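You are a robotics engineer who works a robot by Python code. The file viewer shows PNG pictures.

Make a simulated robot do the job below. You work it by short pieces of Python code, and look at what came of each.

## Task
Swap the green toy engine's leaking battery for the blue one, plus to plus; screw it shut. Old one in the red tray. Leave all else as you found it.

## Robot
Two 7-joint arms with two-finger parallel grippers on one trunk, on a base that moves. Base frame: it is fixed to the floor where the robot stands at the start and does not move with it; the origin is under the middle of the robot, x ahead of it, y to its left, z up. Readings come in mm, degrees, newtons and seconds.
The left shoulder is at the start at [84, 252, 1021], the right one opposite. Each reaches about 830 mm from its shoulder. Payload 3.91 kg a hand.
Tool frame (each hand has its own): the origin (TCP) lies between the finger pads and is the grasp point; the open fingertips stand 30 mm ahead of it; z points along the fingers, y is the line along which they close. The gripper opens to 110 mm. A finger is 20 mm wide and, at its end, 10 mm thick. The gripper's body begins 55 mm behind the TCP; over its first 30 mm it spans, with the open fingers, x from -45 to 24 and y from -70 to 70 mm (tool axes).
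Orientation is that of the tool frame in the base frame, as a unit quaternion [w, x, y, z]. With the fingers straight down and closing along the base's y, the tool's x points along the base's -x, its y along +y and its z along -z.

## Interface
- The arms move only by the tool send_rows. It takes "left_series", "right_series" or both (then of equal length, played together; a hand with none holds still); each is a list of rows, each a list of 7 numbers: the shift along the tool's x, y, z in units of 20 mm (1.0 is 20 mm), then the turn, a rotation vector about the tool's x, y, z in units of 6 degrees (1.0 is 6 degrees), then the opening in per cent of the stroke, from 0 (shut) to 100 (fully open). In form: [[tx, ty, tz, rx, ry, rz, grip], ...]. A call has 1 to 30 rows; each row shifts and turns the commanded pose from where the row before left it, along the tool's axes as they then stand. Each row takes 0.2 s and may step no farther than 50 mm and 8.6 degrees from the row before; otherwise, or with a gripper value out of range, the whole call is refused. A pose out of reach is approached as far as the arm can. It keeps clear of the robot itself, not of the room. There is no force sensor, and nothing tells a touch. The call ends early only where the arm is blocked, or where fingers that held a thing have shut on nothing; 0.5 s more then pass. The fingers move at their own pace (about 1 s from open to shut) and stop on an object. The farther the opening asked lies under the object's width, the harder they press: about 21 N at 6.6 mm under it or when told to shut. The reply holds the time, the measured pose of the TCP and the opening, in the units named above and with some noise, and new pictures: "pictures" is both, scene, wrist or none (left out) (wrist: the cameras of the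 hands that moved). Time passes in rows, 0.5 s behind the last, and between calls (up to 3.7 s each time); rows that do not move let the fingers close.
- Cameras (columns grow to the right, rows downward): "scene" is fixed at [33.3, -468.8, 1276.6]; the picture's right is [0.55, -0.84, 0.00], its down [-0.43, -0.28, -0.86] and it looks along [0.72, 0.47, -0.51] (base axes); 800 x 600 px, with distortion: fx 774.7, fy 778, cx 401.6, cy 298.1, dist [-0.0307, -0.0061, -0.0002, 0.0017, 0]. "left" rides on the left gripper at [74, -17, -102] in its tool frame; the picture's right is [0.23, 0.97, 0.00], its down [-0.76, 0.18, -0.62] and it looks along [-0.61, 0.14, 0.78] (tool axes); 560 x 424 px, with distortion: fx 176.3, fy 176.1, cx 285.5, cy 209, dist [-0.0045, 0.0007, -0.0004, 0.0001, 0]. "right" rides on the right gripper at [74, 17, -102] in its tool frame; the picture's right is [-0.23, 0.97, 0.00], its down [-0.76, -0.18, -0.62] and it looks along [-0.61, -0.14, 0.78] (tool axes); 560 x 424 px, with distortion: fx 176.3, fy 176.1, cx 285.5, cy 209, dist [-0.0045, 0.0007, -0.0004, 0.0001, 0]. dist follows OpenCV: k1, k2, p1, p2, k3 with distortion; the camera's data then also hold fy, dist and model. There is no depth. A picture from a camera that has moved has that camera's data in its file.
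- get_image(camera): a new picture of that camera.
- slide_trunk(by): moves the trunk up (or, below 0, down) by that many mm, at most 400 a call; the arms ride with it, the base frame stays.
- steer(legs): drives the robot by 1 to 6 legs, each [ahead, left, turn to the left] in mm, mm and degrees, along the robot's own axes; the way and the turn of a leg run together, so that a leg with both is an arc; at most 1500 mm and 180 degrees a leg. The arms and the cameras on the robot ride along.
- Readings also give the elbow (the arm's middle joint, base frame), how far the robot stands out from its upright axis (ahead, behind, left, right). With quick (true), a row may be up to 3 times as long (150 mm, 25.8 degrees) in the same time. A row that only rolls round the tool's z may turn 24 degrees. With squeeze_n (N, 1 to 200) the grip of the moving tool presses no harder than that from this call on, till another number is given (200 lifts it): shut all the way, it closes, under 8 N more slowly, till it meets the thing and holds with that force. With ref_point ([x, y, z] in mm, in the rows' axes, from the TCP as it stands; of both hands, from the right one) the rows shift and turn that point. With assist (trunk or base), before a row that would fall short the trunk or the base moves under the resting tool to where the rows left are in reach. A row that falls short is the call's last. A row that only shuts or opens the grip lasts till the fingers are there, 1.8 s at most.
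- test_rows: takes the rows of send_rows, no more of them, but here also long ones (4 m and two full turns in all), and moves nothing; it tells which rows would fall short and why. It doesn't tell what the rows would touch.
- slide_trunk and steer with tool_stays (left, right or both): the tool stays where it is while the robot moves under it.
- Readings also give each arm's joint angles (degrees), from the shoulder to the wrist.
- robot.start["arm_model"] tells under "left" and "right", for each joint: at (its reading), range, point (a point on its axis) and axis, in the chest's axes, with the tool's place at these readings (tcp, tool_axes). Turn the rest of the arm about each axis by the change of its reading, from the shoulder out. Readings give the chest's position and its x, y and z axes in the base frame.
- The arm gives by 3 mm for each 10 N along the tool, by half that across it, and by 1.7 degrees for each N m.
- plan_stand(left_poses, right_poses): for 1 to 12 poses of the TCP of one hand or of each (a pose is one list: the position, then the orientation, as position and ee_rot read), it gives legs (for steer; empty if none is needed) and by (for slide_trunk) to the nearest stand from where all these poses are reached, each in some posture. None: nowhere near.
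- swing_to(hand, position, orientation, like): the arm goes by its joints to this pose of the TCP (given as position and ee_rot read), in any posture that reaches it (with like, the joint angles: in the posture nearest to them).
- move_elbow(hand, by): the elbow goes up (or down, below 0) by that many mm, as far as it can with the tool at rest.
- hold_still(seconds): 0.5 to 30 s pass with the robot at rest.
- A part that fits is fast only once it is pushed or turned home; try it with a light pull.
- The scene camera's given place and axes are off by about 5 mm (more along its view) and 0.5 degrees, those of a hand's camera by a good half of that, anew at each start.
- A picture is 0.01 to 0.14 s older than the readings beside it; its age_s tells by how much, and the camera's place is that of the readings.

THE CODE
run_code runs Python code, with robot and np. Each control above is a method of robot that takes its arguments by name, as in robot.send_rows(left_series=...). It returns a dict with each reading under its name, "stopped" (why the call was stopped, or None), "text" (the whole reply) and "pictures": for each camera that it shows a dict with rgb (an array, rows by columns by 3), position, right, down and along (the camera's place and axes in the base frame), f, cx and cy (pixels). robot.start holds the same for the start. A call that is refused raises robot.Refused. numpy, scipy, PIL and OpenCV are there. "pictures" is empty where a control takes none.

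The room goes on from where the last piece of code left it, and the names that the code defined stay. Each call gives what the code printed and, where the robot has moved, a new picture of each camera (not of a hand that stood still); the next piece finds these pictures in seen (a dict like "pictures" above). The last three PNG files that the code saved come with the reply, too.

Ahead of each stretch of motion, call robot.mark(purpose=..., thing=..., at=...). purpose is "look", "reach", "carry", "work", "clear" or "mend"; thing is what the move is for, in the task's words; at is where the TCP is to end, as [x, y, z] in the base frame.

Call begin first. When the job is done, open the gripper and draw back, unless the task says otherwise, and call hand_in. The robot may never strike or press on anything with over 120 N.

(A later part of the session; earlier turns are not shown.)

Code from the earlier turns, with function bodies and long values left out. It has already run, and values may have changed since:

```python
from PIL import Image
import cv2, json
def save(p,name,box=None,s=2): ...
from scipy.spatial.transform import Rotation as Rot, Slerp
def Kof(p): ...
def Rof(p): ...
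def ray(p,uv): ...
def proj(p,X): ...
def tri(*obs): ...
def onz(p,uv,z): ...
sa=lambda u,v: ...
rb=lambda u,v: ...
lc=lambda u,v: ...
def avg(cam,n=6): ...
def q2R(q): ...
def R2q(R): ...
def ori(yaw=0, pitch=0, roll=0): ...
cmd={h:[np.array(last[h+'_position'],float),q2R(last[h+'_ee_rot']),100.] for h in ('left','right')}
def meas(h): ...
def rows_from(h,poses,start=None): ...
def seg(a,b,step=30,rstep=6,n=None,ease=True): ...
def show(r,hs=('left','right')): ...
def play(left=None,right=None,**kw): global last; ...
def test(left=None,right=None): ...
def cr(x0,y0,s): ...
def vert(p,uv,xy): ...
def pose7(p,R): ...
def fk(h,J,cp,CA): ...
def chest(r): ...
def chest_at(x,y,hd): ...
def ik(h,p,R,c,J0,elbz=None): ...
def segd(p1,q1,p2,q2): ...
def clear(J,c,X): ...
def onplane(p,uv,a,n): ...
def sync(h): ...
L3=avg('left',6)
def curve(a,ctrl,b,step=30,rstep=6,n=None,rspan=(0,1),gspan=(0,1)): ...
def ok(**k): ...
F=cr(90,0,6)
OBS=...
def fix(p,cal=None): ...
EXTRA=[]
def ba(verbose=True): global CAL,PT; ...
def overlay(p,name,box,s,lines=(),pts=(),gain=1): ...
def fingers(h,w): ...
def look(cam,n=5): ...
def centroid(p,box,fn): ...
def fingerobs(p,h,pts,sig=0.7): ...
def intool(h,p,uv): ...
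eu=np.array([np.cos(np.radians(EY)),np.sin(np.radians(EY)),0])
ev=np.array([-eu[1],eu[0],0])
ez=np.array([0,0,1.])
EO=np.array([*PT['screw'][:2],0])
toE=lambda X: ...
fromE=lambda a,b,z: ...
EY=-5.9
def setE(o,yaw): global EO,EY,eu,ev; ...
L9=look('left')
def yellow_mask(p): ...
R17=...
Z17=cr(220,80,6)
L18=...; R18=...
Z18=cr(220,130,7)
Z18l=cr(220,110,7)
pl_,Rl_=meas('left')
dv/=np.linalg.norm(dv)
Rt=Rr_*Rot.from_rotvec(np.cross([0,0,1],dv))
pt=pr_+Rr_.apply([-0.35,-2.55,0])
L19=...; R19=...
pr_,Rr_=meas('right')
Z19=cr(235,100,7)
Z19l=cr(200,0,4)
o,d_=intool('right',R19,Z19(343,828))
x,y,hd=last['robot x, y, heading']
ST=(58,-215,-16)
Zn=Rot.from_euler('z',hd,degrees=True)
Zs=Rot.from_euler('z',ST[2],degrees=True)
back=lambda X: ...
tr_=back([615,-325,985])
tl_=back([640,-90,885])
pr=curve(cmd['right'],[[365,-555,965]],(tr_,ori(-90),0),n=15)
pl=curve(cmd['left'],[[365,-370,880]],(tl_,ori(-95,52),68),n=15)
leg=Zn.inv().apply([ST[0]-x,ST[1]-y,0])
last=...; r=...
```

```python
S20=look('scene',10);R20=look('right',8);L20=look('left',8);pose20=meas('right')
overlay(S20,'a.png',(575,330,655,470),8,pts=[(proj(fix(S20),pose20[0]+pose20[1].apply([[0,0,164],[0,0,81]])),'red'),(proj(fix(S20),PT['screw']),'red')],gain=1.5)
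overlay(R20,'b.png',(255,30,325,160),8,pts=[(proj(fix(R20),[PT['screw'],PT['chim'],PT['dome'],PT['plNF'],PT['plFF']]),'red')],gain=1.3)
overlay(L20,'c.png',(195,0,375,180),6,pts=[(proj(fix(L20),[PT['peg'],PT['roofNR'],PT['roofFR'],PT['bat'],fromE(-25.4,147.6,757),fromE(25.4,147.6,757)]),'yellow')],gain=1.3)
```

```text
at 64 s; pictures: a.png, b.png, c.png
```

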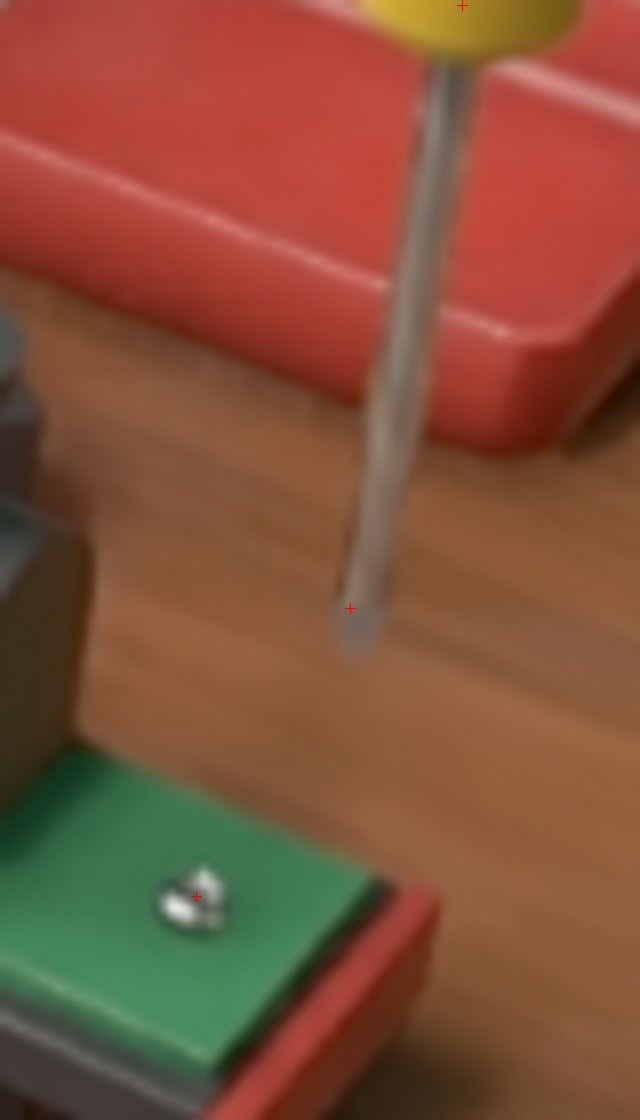

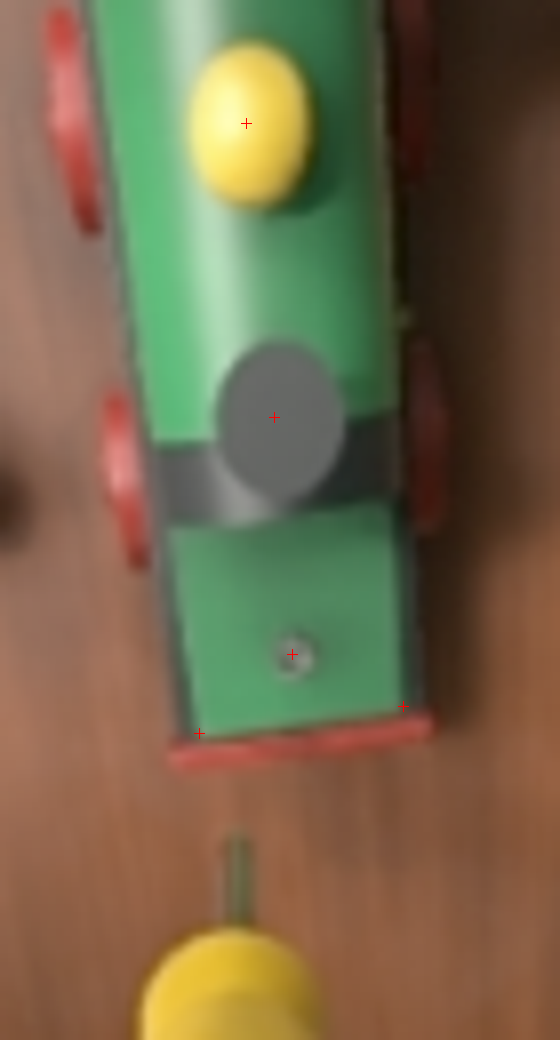

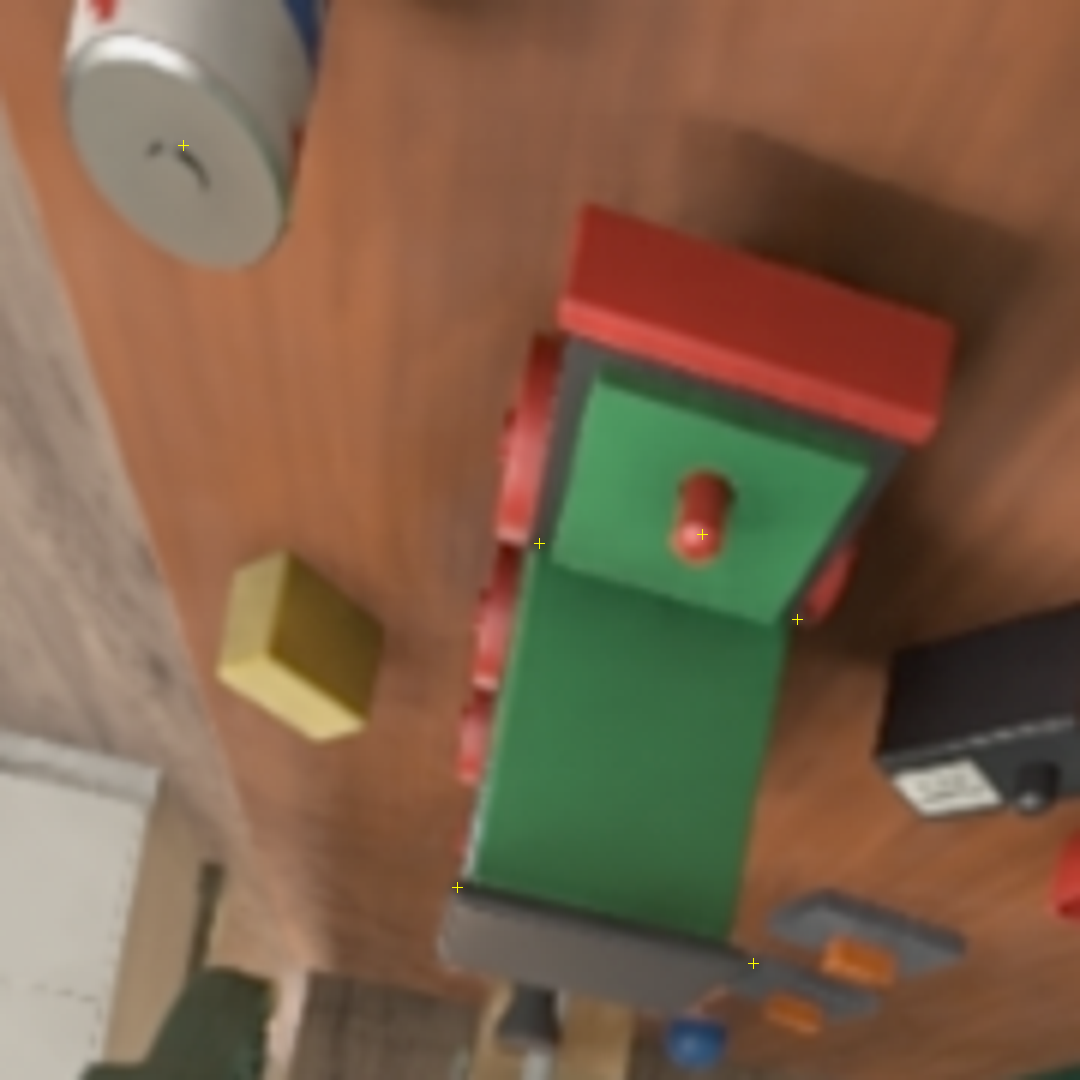

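```python
Za=cr(575,330,8);Zb=cr(255,30,8);Zc=cr(195,0,6);Z9l=cr(110,0,5)
OBS['screw'].append((R20,Zb(294,657)));OBS['chim'].append((R20,Zb(281,421)));OBS['dome'].append((R20,Zb(251,125)))
OBS['plNF'].append((R20,Zb(196,735)));OBS['plFF'].append((R20,Zb(404,711)))
OBS['peg']+=[(L20,Zc(697,540)),(L9,Z9l(884,570))]
OBS['bat'].append((L20,Zc(178,160)))
OBS['roofNR']+=[(L20,Zc(457,895)),(L9,Z9l(622,712))];OBS['roofFR']+=[(L20,Zc(747,963)),(L9,Z9l(820,884))]
OBS['roofNF']+=[(L20,Zc(442,960)),(L9,Z9l(517,792))];OBS['roofFF']+=[(L9,Z9l(707,930))]
OBS['plNR']=[(L20,Zc(596,378)),(L3,F(1060,512)),(L9,Z9l(877,420))]
OBS['plFR']=[(L20,Zc(869,467)),(L3,F(1062,728)),(L9,Z9l(1008,588))]
Xtip=pose20[0]+pose20[1].apply([0.8,-0.3,163.5])
EXTRA.append(lambda cal:(proj(fix(S20,cal),Xtip)[0]-Za(355,660))/[1,1.8])
OBS['ballhole']=OBS['ballhole'][:-1]
ba()
```

```text
scene [-0.94, 1.73, 4.29, 0.07, -0.14, -0.18] [2.75, 2.92, 2.29, 0.2, 0.18, 0.22]
left [-1.07, 0.68, -1.01, 0.44, 0.27, -0.26] [0.77, 1.08, 0.83, 0.17, 0.16, 0.15]
right [0.22, 3.9, -2.29, 0.02, 0.21, -0.49] [0.46, 0.74, 0.62, 0.1, 0.09, 0.1]
bat [576.6 -90.2 767.5] [0.4 0.5 0.7] [0.2, 1.1, 0.7, 0.3, 0.1]
peg [ 648.2 -133.5  767.9] [0.5 0.5 0.7] [0.2, 0.3, 0.3, 0.2, 0.4]
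screw [ 630.8 -308.9  762.4] [0.5 0.4 1.1] [0.2, 0.6, 0.2, 0.3, 0.1]
chim [ 635.3 -265.9  826.5] [0.4 0.4 0.9] [0.8, 0.7, 0.5, 0.1, 0.7]
tube [ 641.8 -447.   812.1] [0.7 0.8 1.6] [0.0, 0.0]
roofNR [ 618.5 -156.2  824.6] [0.4 0.4 0.7] [0.3, 0.0, 1.3, 0.6, 0.3]
roofNF [ 613.9 -201.2  824.9] [0.4 0.5 0.7] [0.3, 0.9, 0.2, 0.3]
roofFF [ 669.8 -207.2  825. ] [0.5 0.5 0.9] [0.2, 0.8, 0.3]
roofFR [ 674.7 -162.3  824.9] [0.5 0.5 0.7] [0.5, 0.4, 0.8, 0.3, 1.0]
ytop [ 641.  -626.3  917.3] [0.4 0.6 1.3] [0.4, 1.0, 0.8, 0.3]
rtop [ 646.9 -544.   947.1] [0.3 0.3 1. ] [0.2, 0.8, 1.3, 0.1]
ball [ 738.  -634.5  728. ] [1.3 1.4 2.7] [0.2, 0.2]
ballhole [ 737.8 -634.6  747.8] [0.9 1.1 2.4] [0.4, 0.5, 0.7, 0.3]
blk [ 599.4 -678.   791.2] [0.7 1.5 2.6] [0.0, 1.2, 1.2]
plNF [ 607.6 -319.8  759. ] [0.4 0.4 1.1] [0.3, 0.1, 0.3, 0.5, 0.3]
plFF [ 651.8 -324.8  758.5] [0.6 0.5 1.4] [0.1, 0.0, 0.2]
signBR [ 770.3 -131.8  722.3] [1.2 0.9 2. ] [0.2, 0.3]
bluedot [799.3 -57.6 762.9] [1.4 1.1 1.6] [0.2, 0.2, 0.3]
dome [ 639.  -230.7  806.2] [0.4 0.3 0.8] [0.1, 0.5, 0.1, 0.5]
plNR [ 628.3 -117.2  759.3] [0.4 0.7 1. ] [0.1, 0.2, 0.3]
plFR [ 671.4 -120.7  760.1] [0.6 1.  1.1] [0.3, 0.5, 1.1]
at 64 s; pictures: none, as the robot has not moved
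```

```python
setE([630.9,-308.9],-5.92)
TIP=np.array([0.6,-0.4,165.])
RL=ori(EY-90,50);PLg=fromE(0.1,135,791)
sync('left');sync('right')
Rr0=ori(EY-90)
pl=curve(cmd['left'],[PLg-RL.apply([0,0,80]),PLg-RL.apply([0,0,55])],(PLg,RL,62),n=8)
pr=curve(cmd['right'],[],(fromE(0,0,774)-Rr0.apply(TIP),Rr0,0),n=8)
if ok(left=pl,right=pr):
    robot.mark(purpose="reach",thing="toy engine's cab (to steady it) and its screw",at=list(map(float,PLg)))
    r=play(left=pl,right=pr)
    L21=look('left');R21=look('right',10);S21=look('scene',10);pose21=meas('right')
    overlay(L21,'a.png',(180,20,400,260),4,[(proj(fix(L21),X),'yellow') for X in fingers('left',r['left_gripper_width'])],[(proj(fix(L21),[PT['peg'],PT['plNR'],PT['plFR']]),'yellow')],gain=1.3)
    overlay(R21,'b.png',(265,110,305,150),22,gain=1.2)
    overlay(S21,'c.png',(575,405,625,460),16,gain=1.5)
```

```text
every row is in reach
t 65.8 stopped None
  left [ 645.4 -176.5  791.5] err [ 0.5 -1.9  0.5] rot err [-0.2 -0.  -0.1] w 69.5 J [77.6, 49.6, -42.6, 98.2, 100.1, -66.8, -51.1] elb [441.5, 182.9, 869.5]
  right [ 630.  -309.5  939.6] err [-1.2  0.   0.6] rot err [ 0.1 -0.1  0.2] w 27.0 J [133.1, -6.0, -82.8, 55.9, 93.6, -99.8, 142.8] elb [401.8, -510.7, 1075.2]
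at 66 s; pictures: scene, right, left, a.png, b.png, c.png
```

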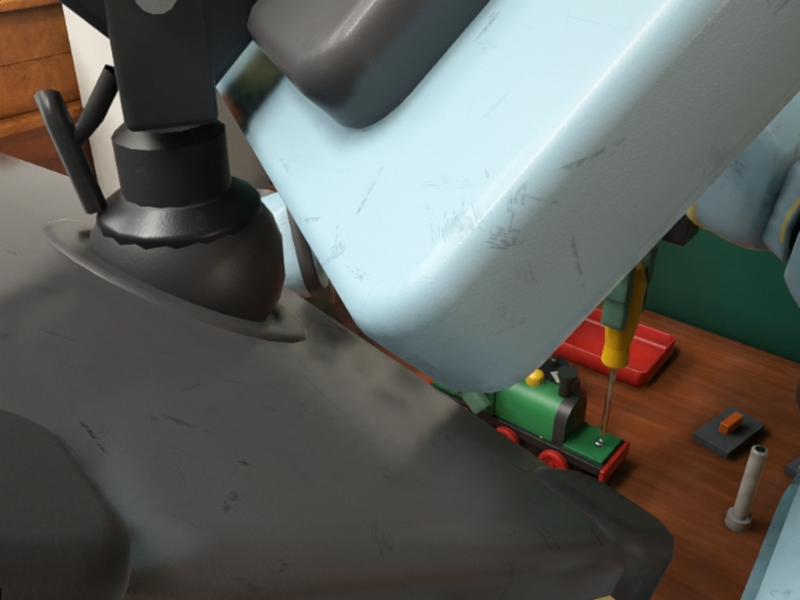

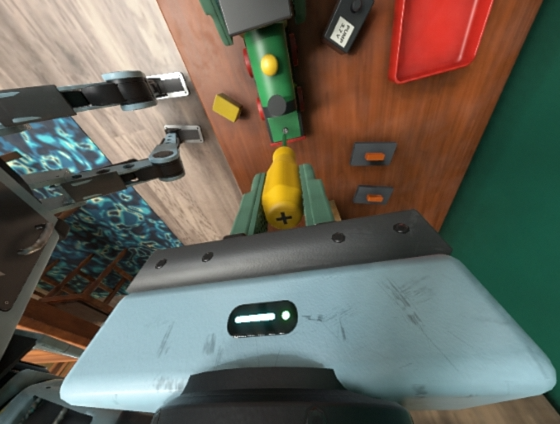

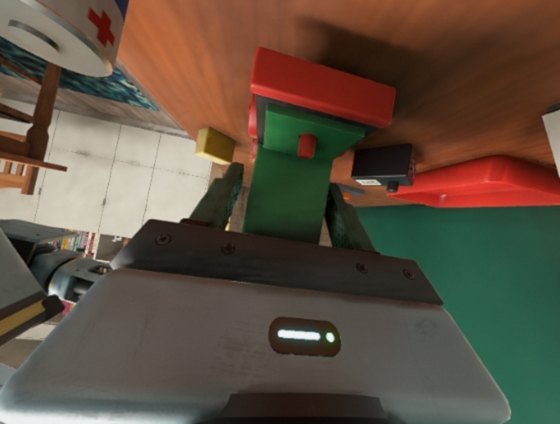

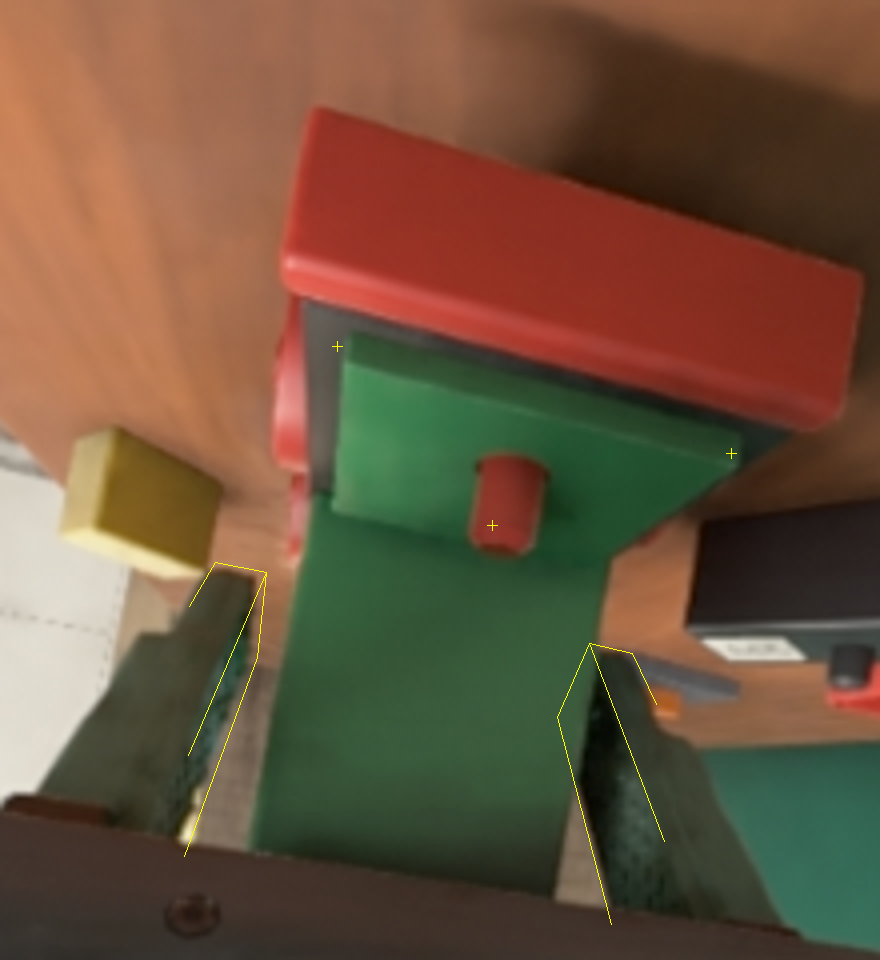

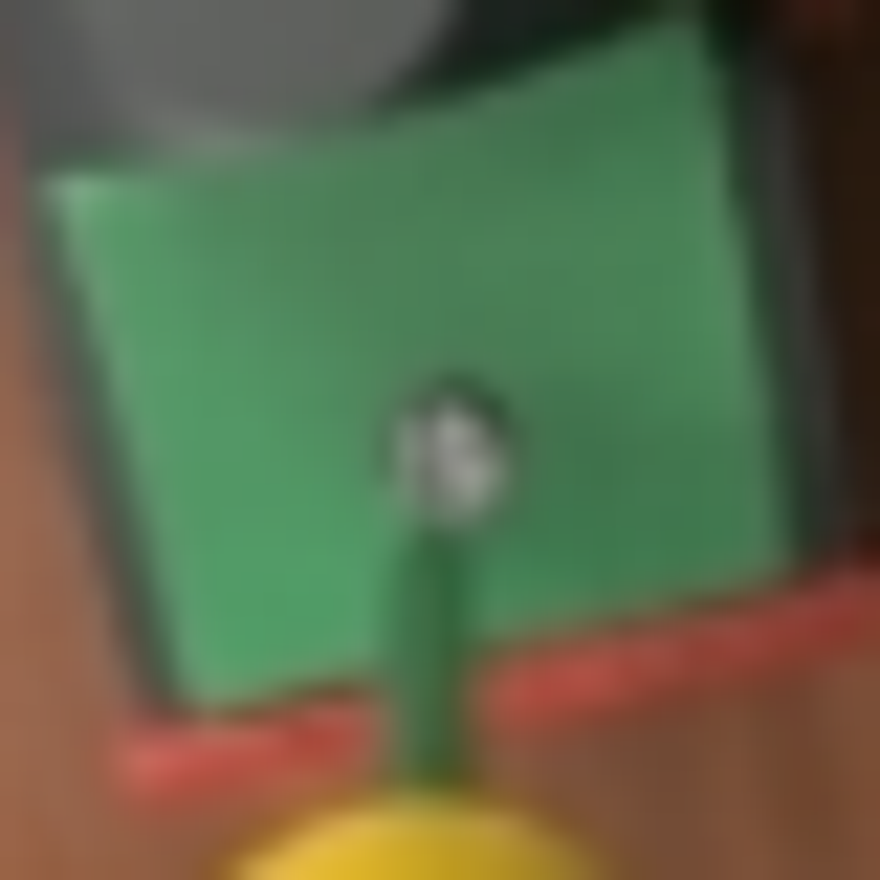

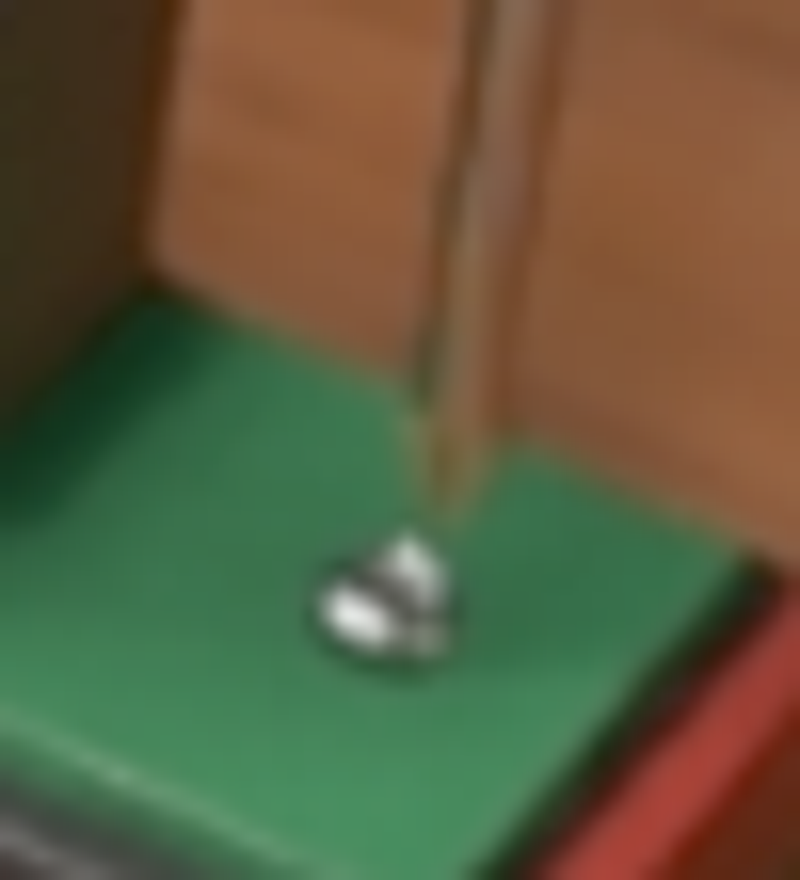

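```python
Z21l=cr(180,20,4);Z21r=cr(265,110,22);Z21s=cr(575,405,16)
pl_,Rl_=meas('left')
print('TCP',toE(pl_),[toE(onplane(fix(L21),Z21l(*q),fromE(0,147.7,0),ev)) for q in [(312,497),(250,848),(610,562),(553,897)]])
OBS['peg'].append((L21,Z21l(502,540)));OBS['plNR'].append((L21,Z21l(345,362)));OBS['plFR'].append((L21,Z21l(741,465)))
OBS['screw'].append((R21,Z21r(450,462)))
OBS['plNF'].append((R21,Z21r(190,715)));OBS['plFF'].append((R21,Z21r(797,572)))
ba(False);print({k:toE(PT[k]) for k in ('screw','peg','plNR','plFR','plNF','plFF','roofNR','roofFR')})
print([toE(onplane(fix(L21),Z21l(*q),fromE(0,147.7,0),ev)) for q in [(312,497),(250,848),(610,562),(553,897)]])
pr_,Rr_=pose21
for q in [(510,0),(487,200),(462,400),(447,525)]:
    X=onplane(fix(S21),Z21s(*q),pr_+Rr_.apply([0,-0.4,0]),Rr_.apply([0,1,0]));print('shaft',Rr_.inv().apply(X-pr_),toE(X))
print('screw from scene',toE(onplane(fix(S21),Z21s(388,598),EO,eu)))
for q in [(432,530)]:
    o,d_=intool('right',R21,Z21r(*q));print([o+d_*(z-o[2])/d_[2] for z in (160,165)])
print('screw from right',toE(onz(fix(R21),Z21r(450,462),762.5)))
```

```text
TCP [  0.8 133.2 791.5] [array([-25.4, 147.7, 758.9]), array([-24.7, 147.7, 815.7]), array([ 25.4, 147.7, 758.1]), array([ 25.5, 147.7, 815.7])]
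scene [-1.2, 3.57, 4.18, 0.18, -0.14, -0.07] [2.8, 3.37, 2.27, 0.23, 0.19, 0.21]
left [-2.5, -1.33, -1.41, 0.04, 0.52, -0.04] [0.5, 0.81, 0.71, 0.11, 0.12, 0.1]
right [-0.08, 3.16, -1.85, 0.04, 0.32, -0.45] [0.46, 0.78, 0.64, 0.1, 0.09, 0.1]
{'screw': array([ -0.4,   0.3, 761.6]), 'peg': array([ -0.9, 176.6, 768. ]), 'plNR': array([-22.5, 190.8, 759.5]), 'plFR': array([ 20.7, 191.7, 760. ]), 'plNF': array([-22.1, -12.8, 757.7]), 'plFF': array([ 21.9, -13.5, 758. ]), 'roofNR': array([-28.6, 150.7, 824.2]), 'roofFR': array([ 28. , 150.4, 824.6])}
[array([-26.4, 147.7, 757.8]), array([-26. , 147.7, 814.6]), array([ 24.5, 147.7, 757.1]), array([ 24.4, 147.7, 814.9])]
shaft [ -0.3  -0.4 130.9] [ -1.1  -0.8 808.7]
shaft [ -1.   -0.4 145.7] [ -1.   -1.4 793.9]
shaft [ -1.6  -0.4 161. ] [ -1.   -2.  778.6]
shaft [ -2.   -0.4 170.6] [ -1.   -2.4 769. ]
screw from scene [  0.    0.9 760.7]
[array([  0.4,  -1.7, 160. ]), array([ -0.9,  -2. , 165. ])]
screw from right [ -1.2  -0.5 762.5]
at 66 s; pictures: none, as the robot has not moved
```

```python
def nudge(h,d,g=None,R=None):
    p,R0_,g0=cmd[h];return (p+np.array(d,float),R0_ if R is None else R*R0_,g0 if g is None else g)
robot.mark(purpose="work",thing="undo the toy engine's screw",at=[631,-307,928])
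dl=-0.6*eu+1.0*ev;dr=1.4*eu+2.9*ev
r=play(left=[nudge('left',dl,56),nudge('left',dl,50),nudge('left',dl,0)],right=[nudge('right',dr*.6-2*ez),nudge('right',dr-5*ez),nudge('right',dr-5*ez)])
def views(tag=None,n=8,left=False):
    global Sv,Rv,Lv
    Sv=look('scene',n);Rv=look('right',n)
    overlay(Rv,'b.png',(265,110,305,150),16,gain=1.2)
    overlay(Sv,'c.png',(575,405,625,460),16,gain=1.5)
    a=Image.open('b.png');b=Image.open('c.png');im=Image.new('RGB',(a.width+b.width,max(a.height,b.height)));im.paste(b,(0,0));im.paste(a,(b.width,0))
    import os;os.remove('b.png');os.remove('c.png');im.save('v.png')
    if tag:V[tag]=(Sv,Rv,meas('right'))
V={}
views('22')
```

```text
t 67.3 stopped None
  left [ 645.  -173.5  792.2] err [0.6 0.1 1.2] rot err [-0.2 -0.  -0.1] w 51.8 J [77.5, 49.7, -42.5, 98.1, 100.2, -66.9, -51.3] elb [445.8, 183.8, 867.5]
  right [ 630.5 -308.4  934.3] err [-2.4 -1.6  0.3] rot err [ 0.1 -0.1  0.2] w 27.0 J [132.6, -6.6, -83.0, 55.3, 93.2, -99.4, 142.6] elb [403.6, -508.9, 1069.1]
at 67 s; pictures: scene, right, left, v.png
```

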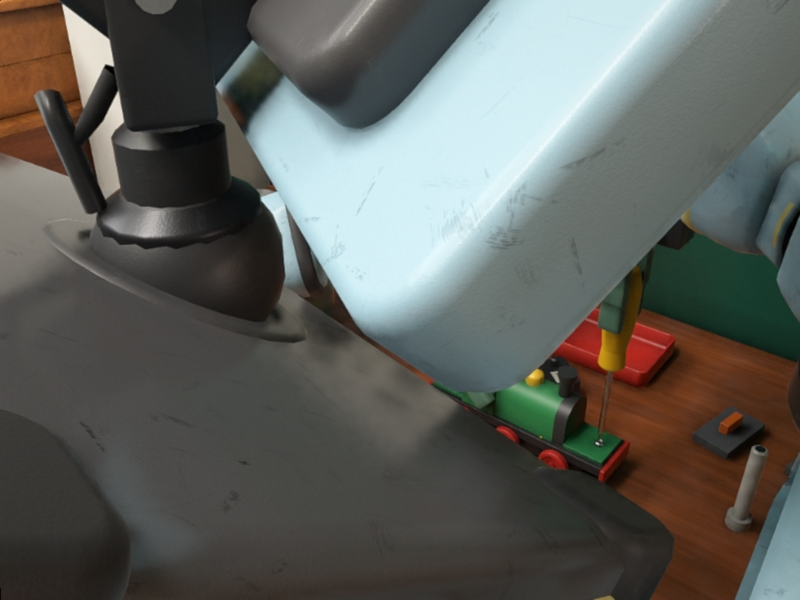

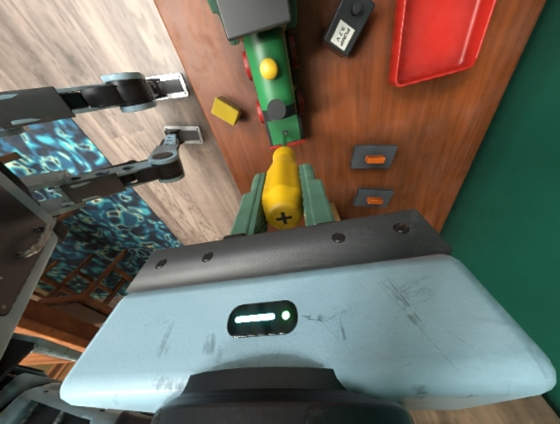

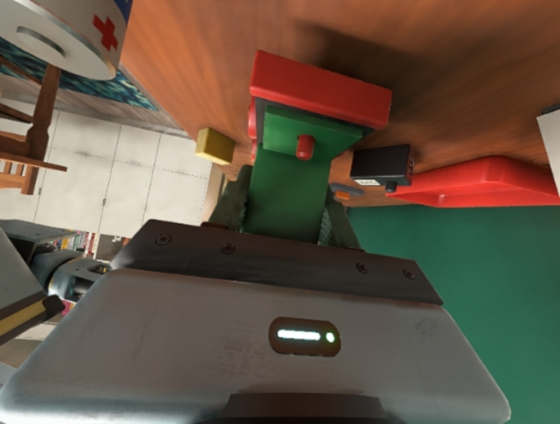

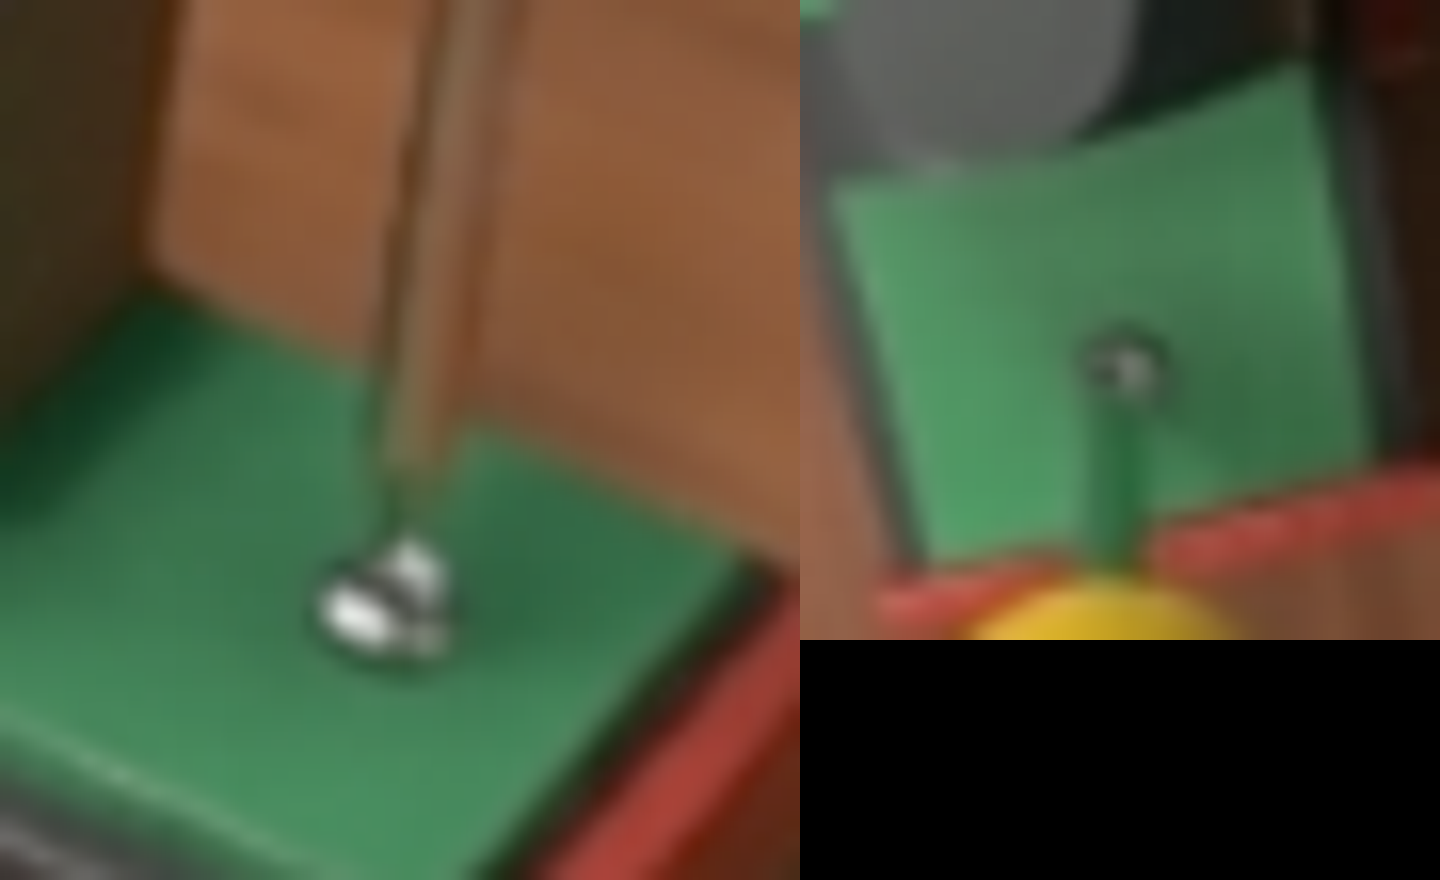

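```python
L22=look('left',6)
dr=0.6*eu+0.8*ev
r=play(right=[nudge('right',dr-3*ez),nudge('right',dr-5.5*ez),nudge('right',dr-7.5*ez)])
views('23')
def shift(a,b,box):
    ga=cv2.cvtColor(a['rgb'],cv2.COLOR_RGB2GRAY).astype(np.float32);gb=cv2.cvtColor(b['rgb'],cv2.COLOR_RGB2GRAY).astype(np.float32)
    t=ga[box[1]:box[3],box[0]:box[2]];m=14
    res=cv2.matchTemplate(gb[box[1]-m:box[3]+m,box[0]-m:box[2]+m],t,cv2.TM_CCOEFF_NORMED);_,mx,_,loc=cv2.minMaxLoc(res)
    Wm=np.array([[1,0,box[0]+loc[0]-m],[0,1,box[1]+loc[1]-m]],np.float32)
    try: cc,Wm=cv2.findTransformECC(t,gb,Wm,cv2.MOTION_TRANSLATION,(3,50,1e-5),None,1)
    except Exception as e: cc=mx
    return round(float(Wm[0,2]-box[0]),2),round(float(Wm[1,2]-box[1]),2),round(float(cc),2)
def ferrule(p):
    im=p['rgb'].astype(float);g=im[340:385,600:630,1]-im[340:385,600:630,2]
    prof=g[:,7:15].mean(1);top=prof[:12].mean();w=np.clip((prof-15)/(0.6*top-15),0,1);return round(340+w[:np.argmax(w<0.05)+1].sum(),2)
print([ferrule(p) for p in (S21,V['22'][0],Sv)],shift(S21,V['22'][0],(600,345,632,372)),shift(S21,Sv,(600,345,632,372)),'handle in hand',shift(R21,Rv,(272,205,298,228)))
```

```text
t 68.3 stopped None
  right [ 633.4 -307.1  929. ] err [-0.2 -1.   2.5] rot err [0.  0.2 0.2] w 27.0 J [132.1, -7.1, -83.2, 54.3, 92.9, -99.3, 142.0] elb [403.1, -505.9, 1068.1]
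[np.float64(368.49), np.float64(372.1), np.float64(375.72)] (-3.08, 2.48, 0.98) (-3.08, 6.0, 0.96) handle in hand (-0.02, -0.01, 1.0)
at 68 s; pictures: scene, right, v.png
```

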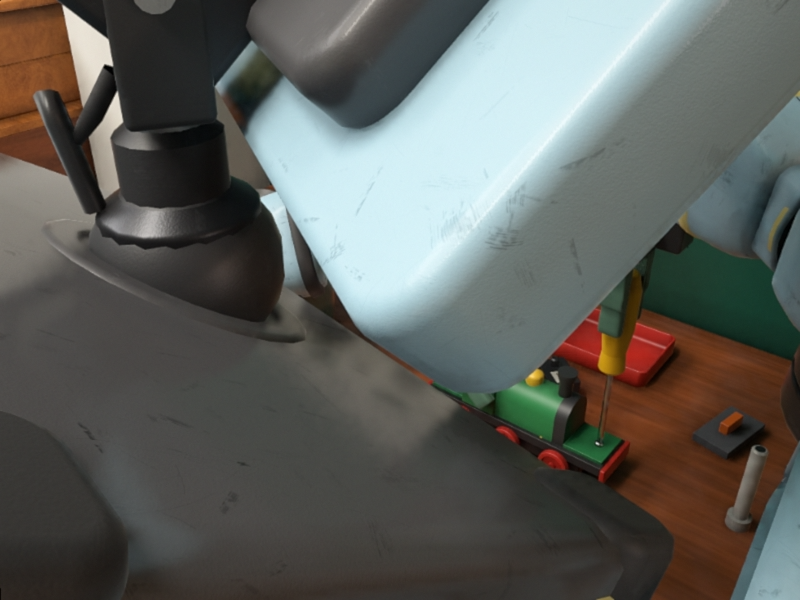

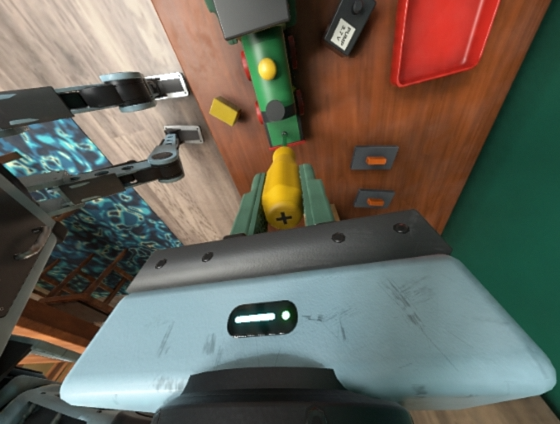

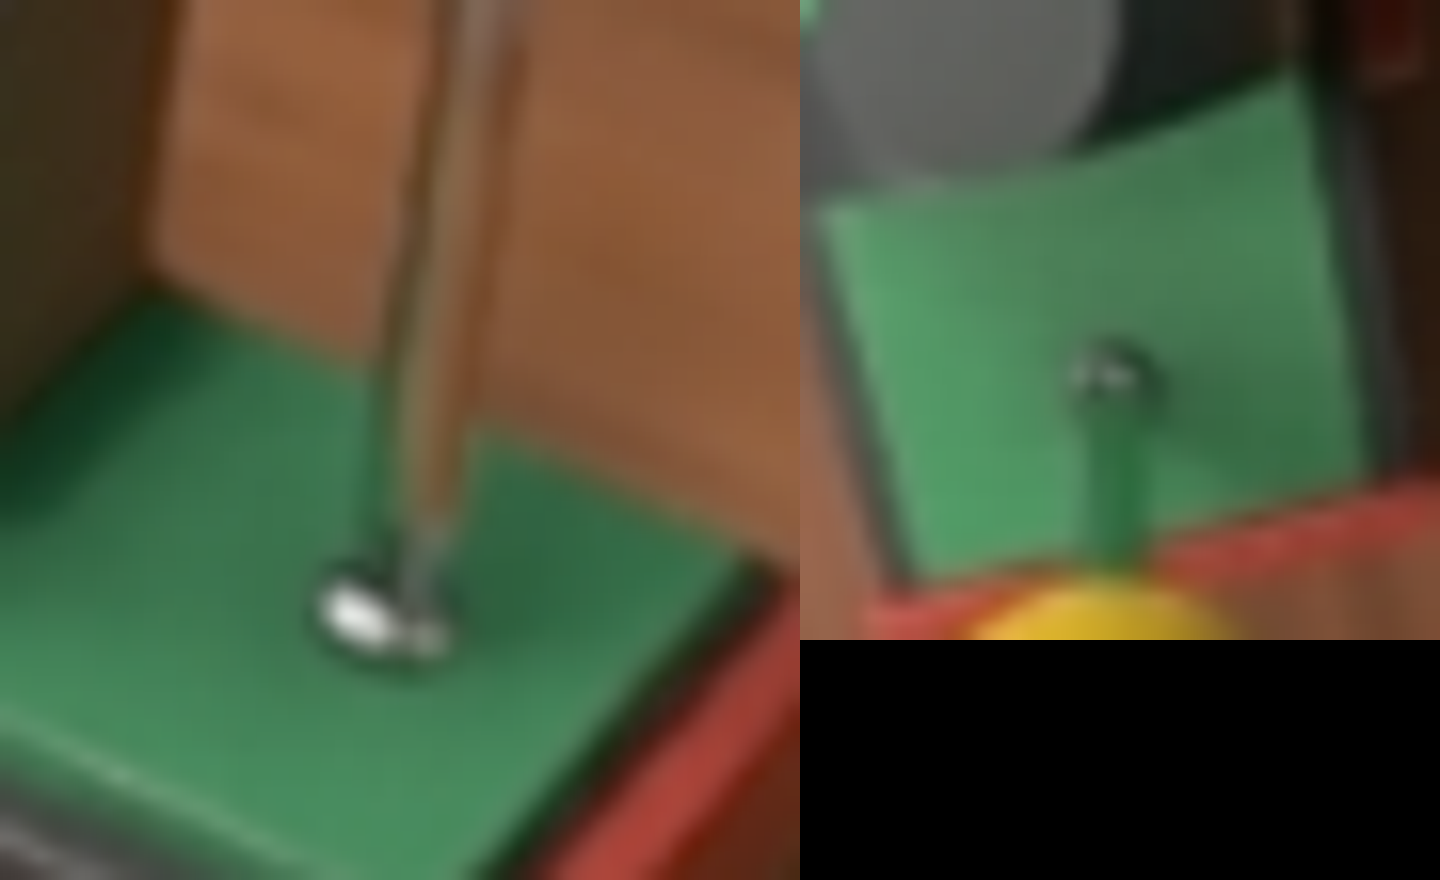

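```python
ECC=np.array([-1.2,-0.9,165.])
def roll(deg,dz=0.,step=20,pre=(),post=(),hand='right'):
    # deg>0: anticlockwise from above; pre/post: lists of upward shifts (mm)
    global last
    g=cmd[hand][2];rows=[[0,0,-z/20,0,0,0,g] for z in pre]
    n=int(np.ceil(abs(deg)/step)) if deg else 0
    rows+=[[0,0,0,0,0,-deg/n/6,g] for i in range(n)]
    rows+=[[0,0,-z/20,0,0,0,g] for z in post]
    return rawrows(rows)
def rawrows(rows,hand='right'):
    global last
    rows=[[float(x) for x in w] for w in rows]
    r=robot.send_rows(right_series=rows,ref_point=list(map(float,ECC)));last=r
    p,R,g=cmd[hand];q=p+R.apply(ECC)
    for w in rows:
        q=q+R.apply(np.array(w[:3])*20);R=R*Rot.from_rotvec(np.radians(np.array(w[3:6])*6))
    cmd[hand]=[q-R.apply(ECC),R,g];show(r)
    if r['stopped']:print(r['text'])
    return r
r=roll(60,step=12,pre=[-0.8])
views('24');print(ferrule(Sv),shift(R21,Rv,(272,205,298,228)))
```

```text
t 69.8 stopped None
  left [ 644.8 -173.6  792.3] err [ 0.4 -0.   1.3] rot err [-0.2 -0.  -0.1] w 51.8 J [77.5, 49.7, -42.5, 98.1, 100.1, -66.8, -51.2] elb [439.2, 181.0, 869.9]
  right [ 631.5 -306.7  928.4] err [-0.6 -1.   2.7] rot err [-0.1  0.1 -0.2] w 27.0 J [132.2, -6.7, -83.6, 55.3, 93.1, -98.9, 82.9] elb [402.0, -507.3, 1067.7]
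376.67 (0.17, 0.13, 0.95)
at 70 s; pictures: scene, right, v.png
```

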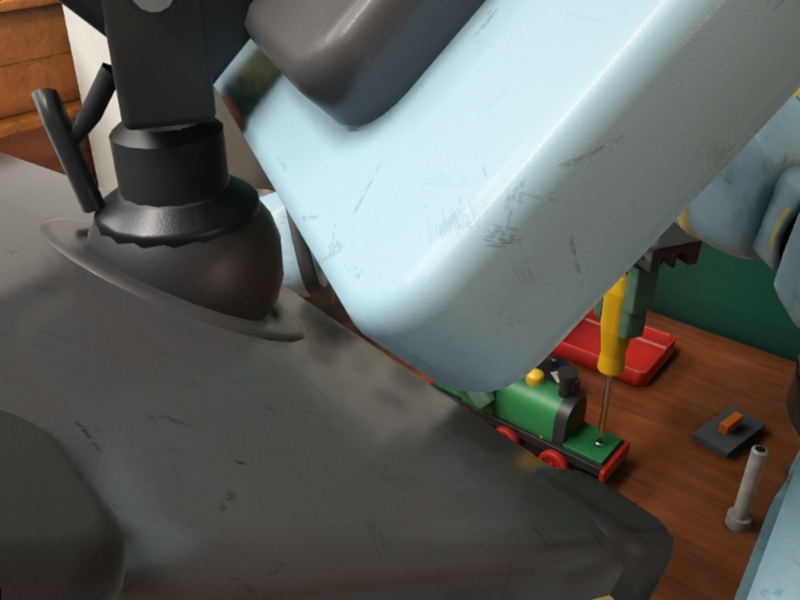

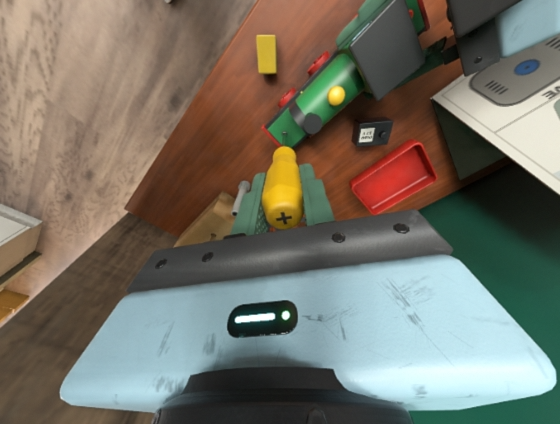

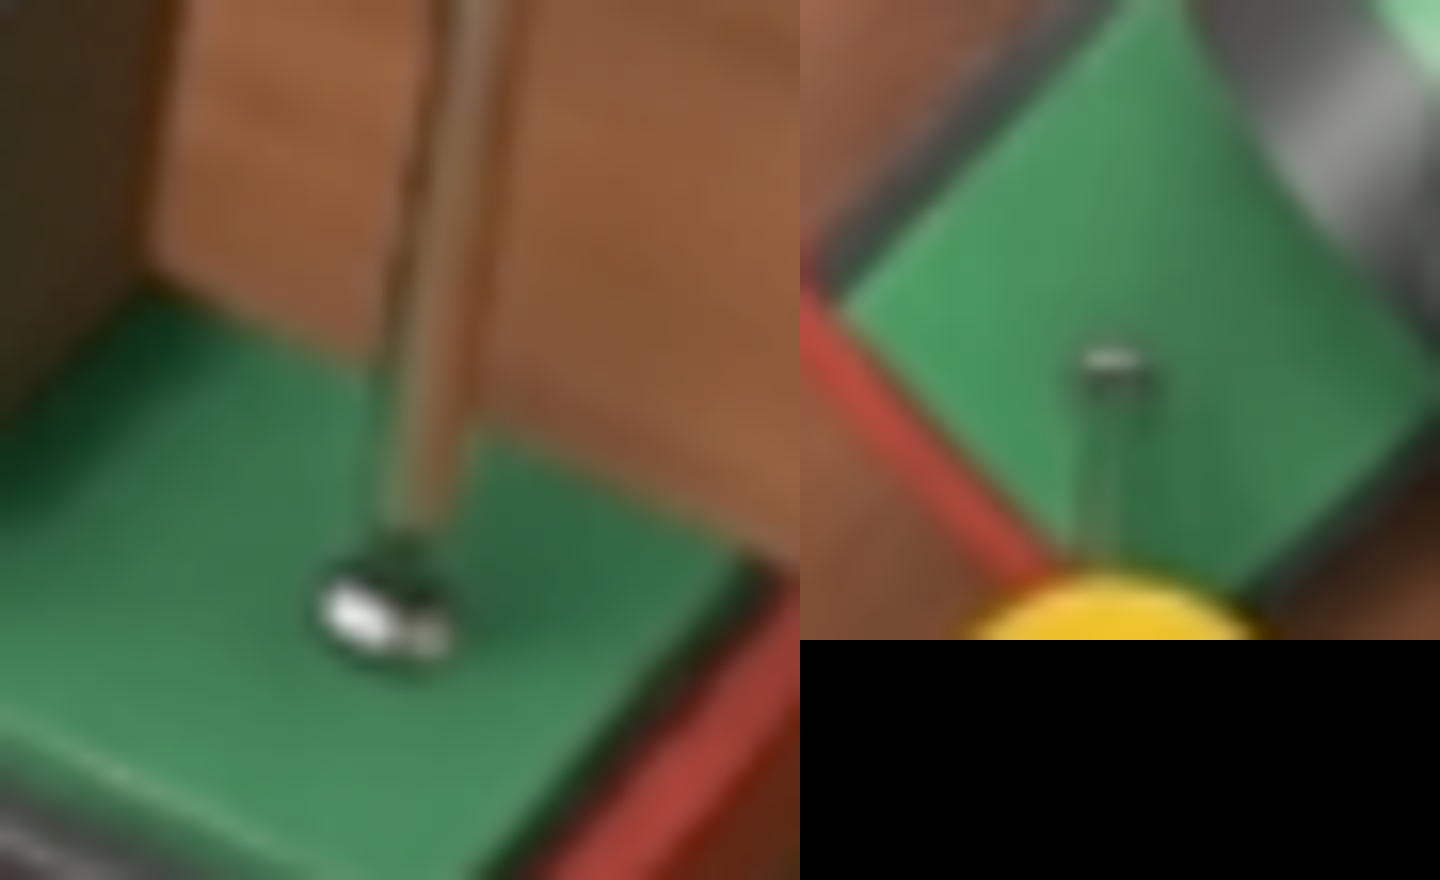

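```python
def head(p):
    im=p['rgb'].astype(float);b=im[425:450,592:600,2];w=np.clip(b-0.5*b.max(),0,None);yy,xx=np.mgrid[425:450,592:600]
    return round(float((w*xx).sum()/w.sum()),2),round(float((w*yy).sum()/w.sum()),2)
def report(p):print('head',head(p),'ferrule',ferrule(p),'engine front',shift(S21,p,(570,448,625,485)),'boiler',shift(S21,p,(520,395,580,450)))
r=roll(240,step=20)
views('25')
for k in ('22','23','24','25'):report(V[k][0])
print(shift(R21,Rv,(272,205,298,228)))
```

```text
t 72.6 stopped None
  left [ 644.1 -174.3  791.6] err [-0.3 -0.7  0.6] rot err [-0.  -0.1 -0.1] w 51.8 J [77.4, 49.8, -42.6, 98.3, 100.0, -66.8, -51.0] elb [442.9, 186.3, 868.4]
  right [ 633.3 -309.2  927.8] err [-0.8 -1.7  2.1] rot err [-0.1  0.1 -0.1] w 27.0 J [131.1, -7.1, -81.6, 54.4, 91.0, -100.2, -157.9] elb [402.6, -505.8, 1062.3]
head (596.91, 443.06) ferrule 372.1 engine front (-0.0, -0.02, 1.0) boiler (0.0, -0.02, 1.0)
head (596.89, 443.06) ferrule 375.72 engine front (-0.06, 0.09, 1.0) boiler (-0.01, 0.01, 1.0)
head (596.94, 443.08) ferrule 376.67 engine front (0.08, 0.01, 1.0) boiler (0.09, 0.05, 1.0)
head (597.14, 443.08) ferrule 375.44 engine front (0.02, 0.14, 0.98) boiler (-0.24, 0.17, 1.0)
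(-1.22, -2.35, 0.81)
at 73 s; pictures: scene, right, v.png
```

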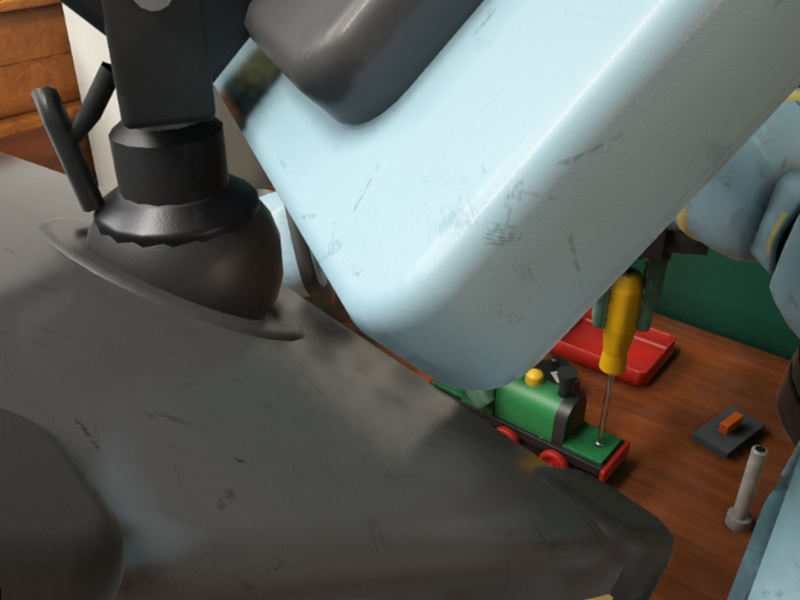

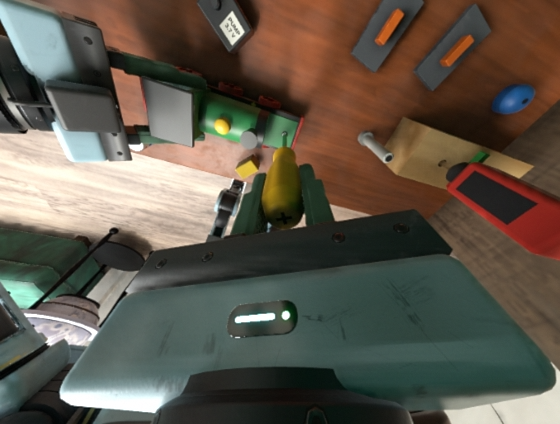

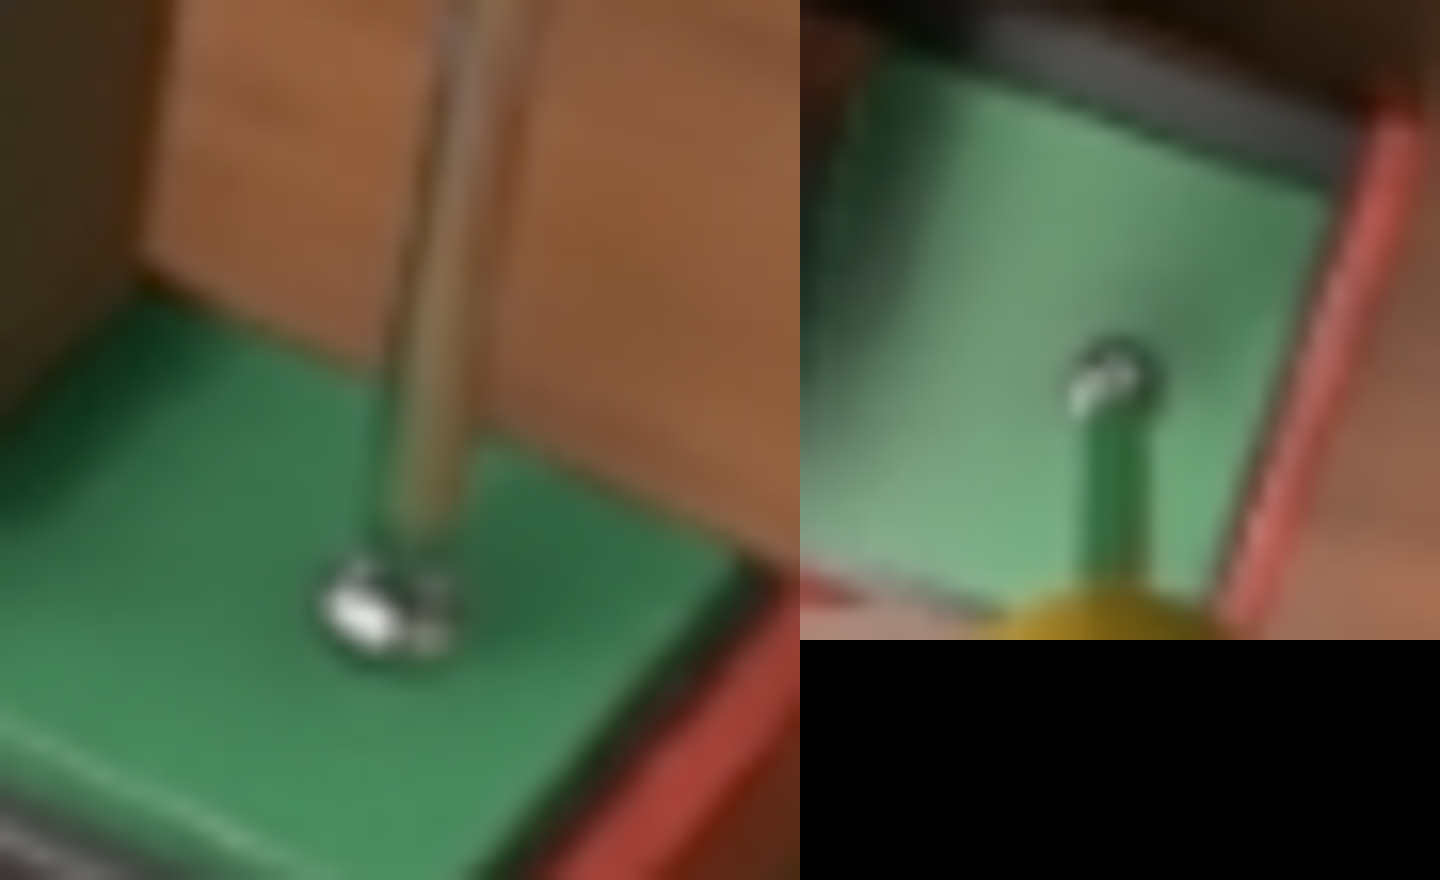

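```python
r=roll(-270,step=23,pre=[7,7])
views('26',n=16);report(Sv)
def strip(ps,box,s,name,gain=1.5):
    ims=[Image.fromarray(np.clip(255*(p['rgb']/255.)**(1/gain),0,255).astype(np.uint8)).crop(box) for p in ps]
    ims=[i.resize((i.width*s,i.height*s),Image.BICUBIC) for i in ims]
    o=Image.new('RGB',(sum(i.width+4 for i in ims),ims[0].height));x=0
    for i in ims:o.paste(i,(x,0));x+=i.width+4
    o.save(name)
strip([S20,S21,Sv],(590,433,608,451),24,'a.png')
```

```text
t 75.9 stopped None
  left [ 644.5 -174.4  791.5] err [ 0.1 -0.8  0.5] rot err [-0.2 -0.1 -0.2] w 51.8 J [77.7, 50.0, -42.8, 98.4, 100.3, -66.6, -51.0] elb [440.9, 182.3, 869.7]
  right [ 632.4 -307.8  939.6] err [-0.5 -2.1 -0.1] rot err [-0.   0.2  0.2] w 27.0 J [134.0, -7.2, -84.4, 53.6, 95.2, -99.2, 111.6] elb [402.1, -507.1, 1077.1]
head (597.1, 442.95) ferrule 365.67 engine front (0.0, 0.09, 1.0) boiler (-0.06, 0.11, 1.0)
at 76 s; pictures: scene, right, v.png, a.png
```

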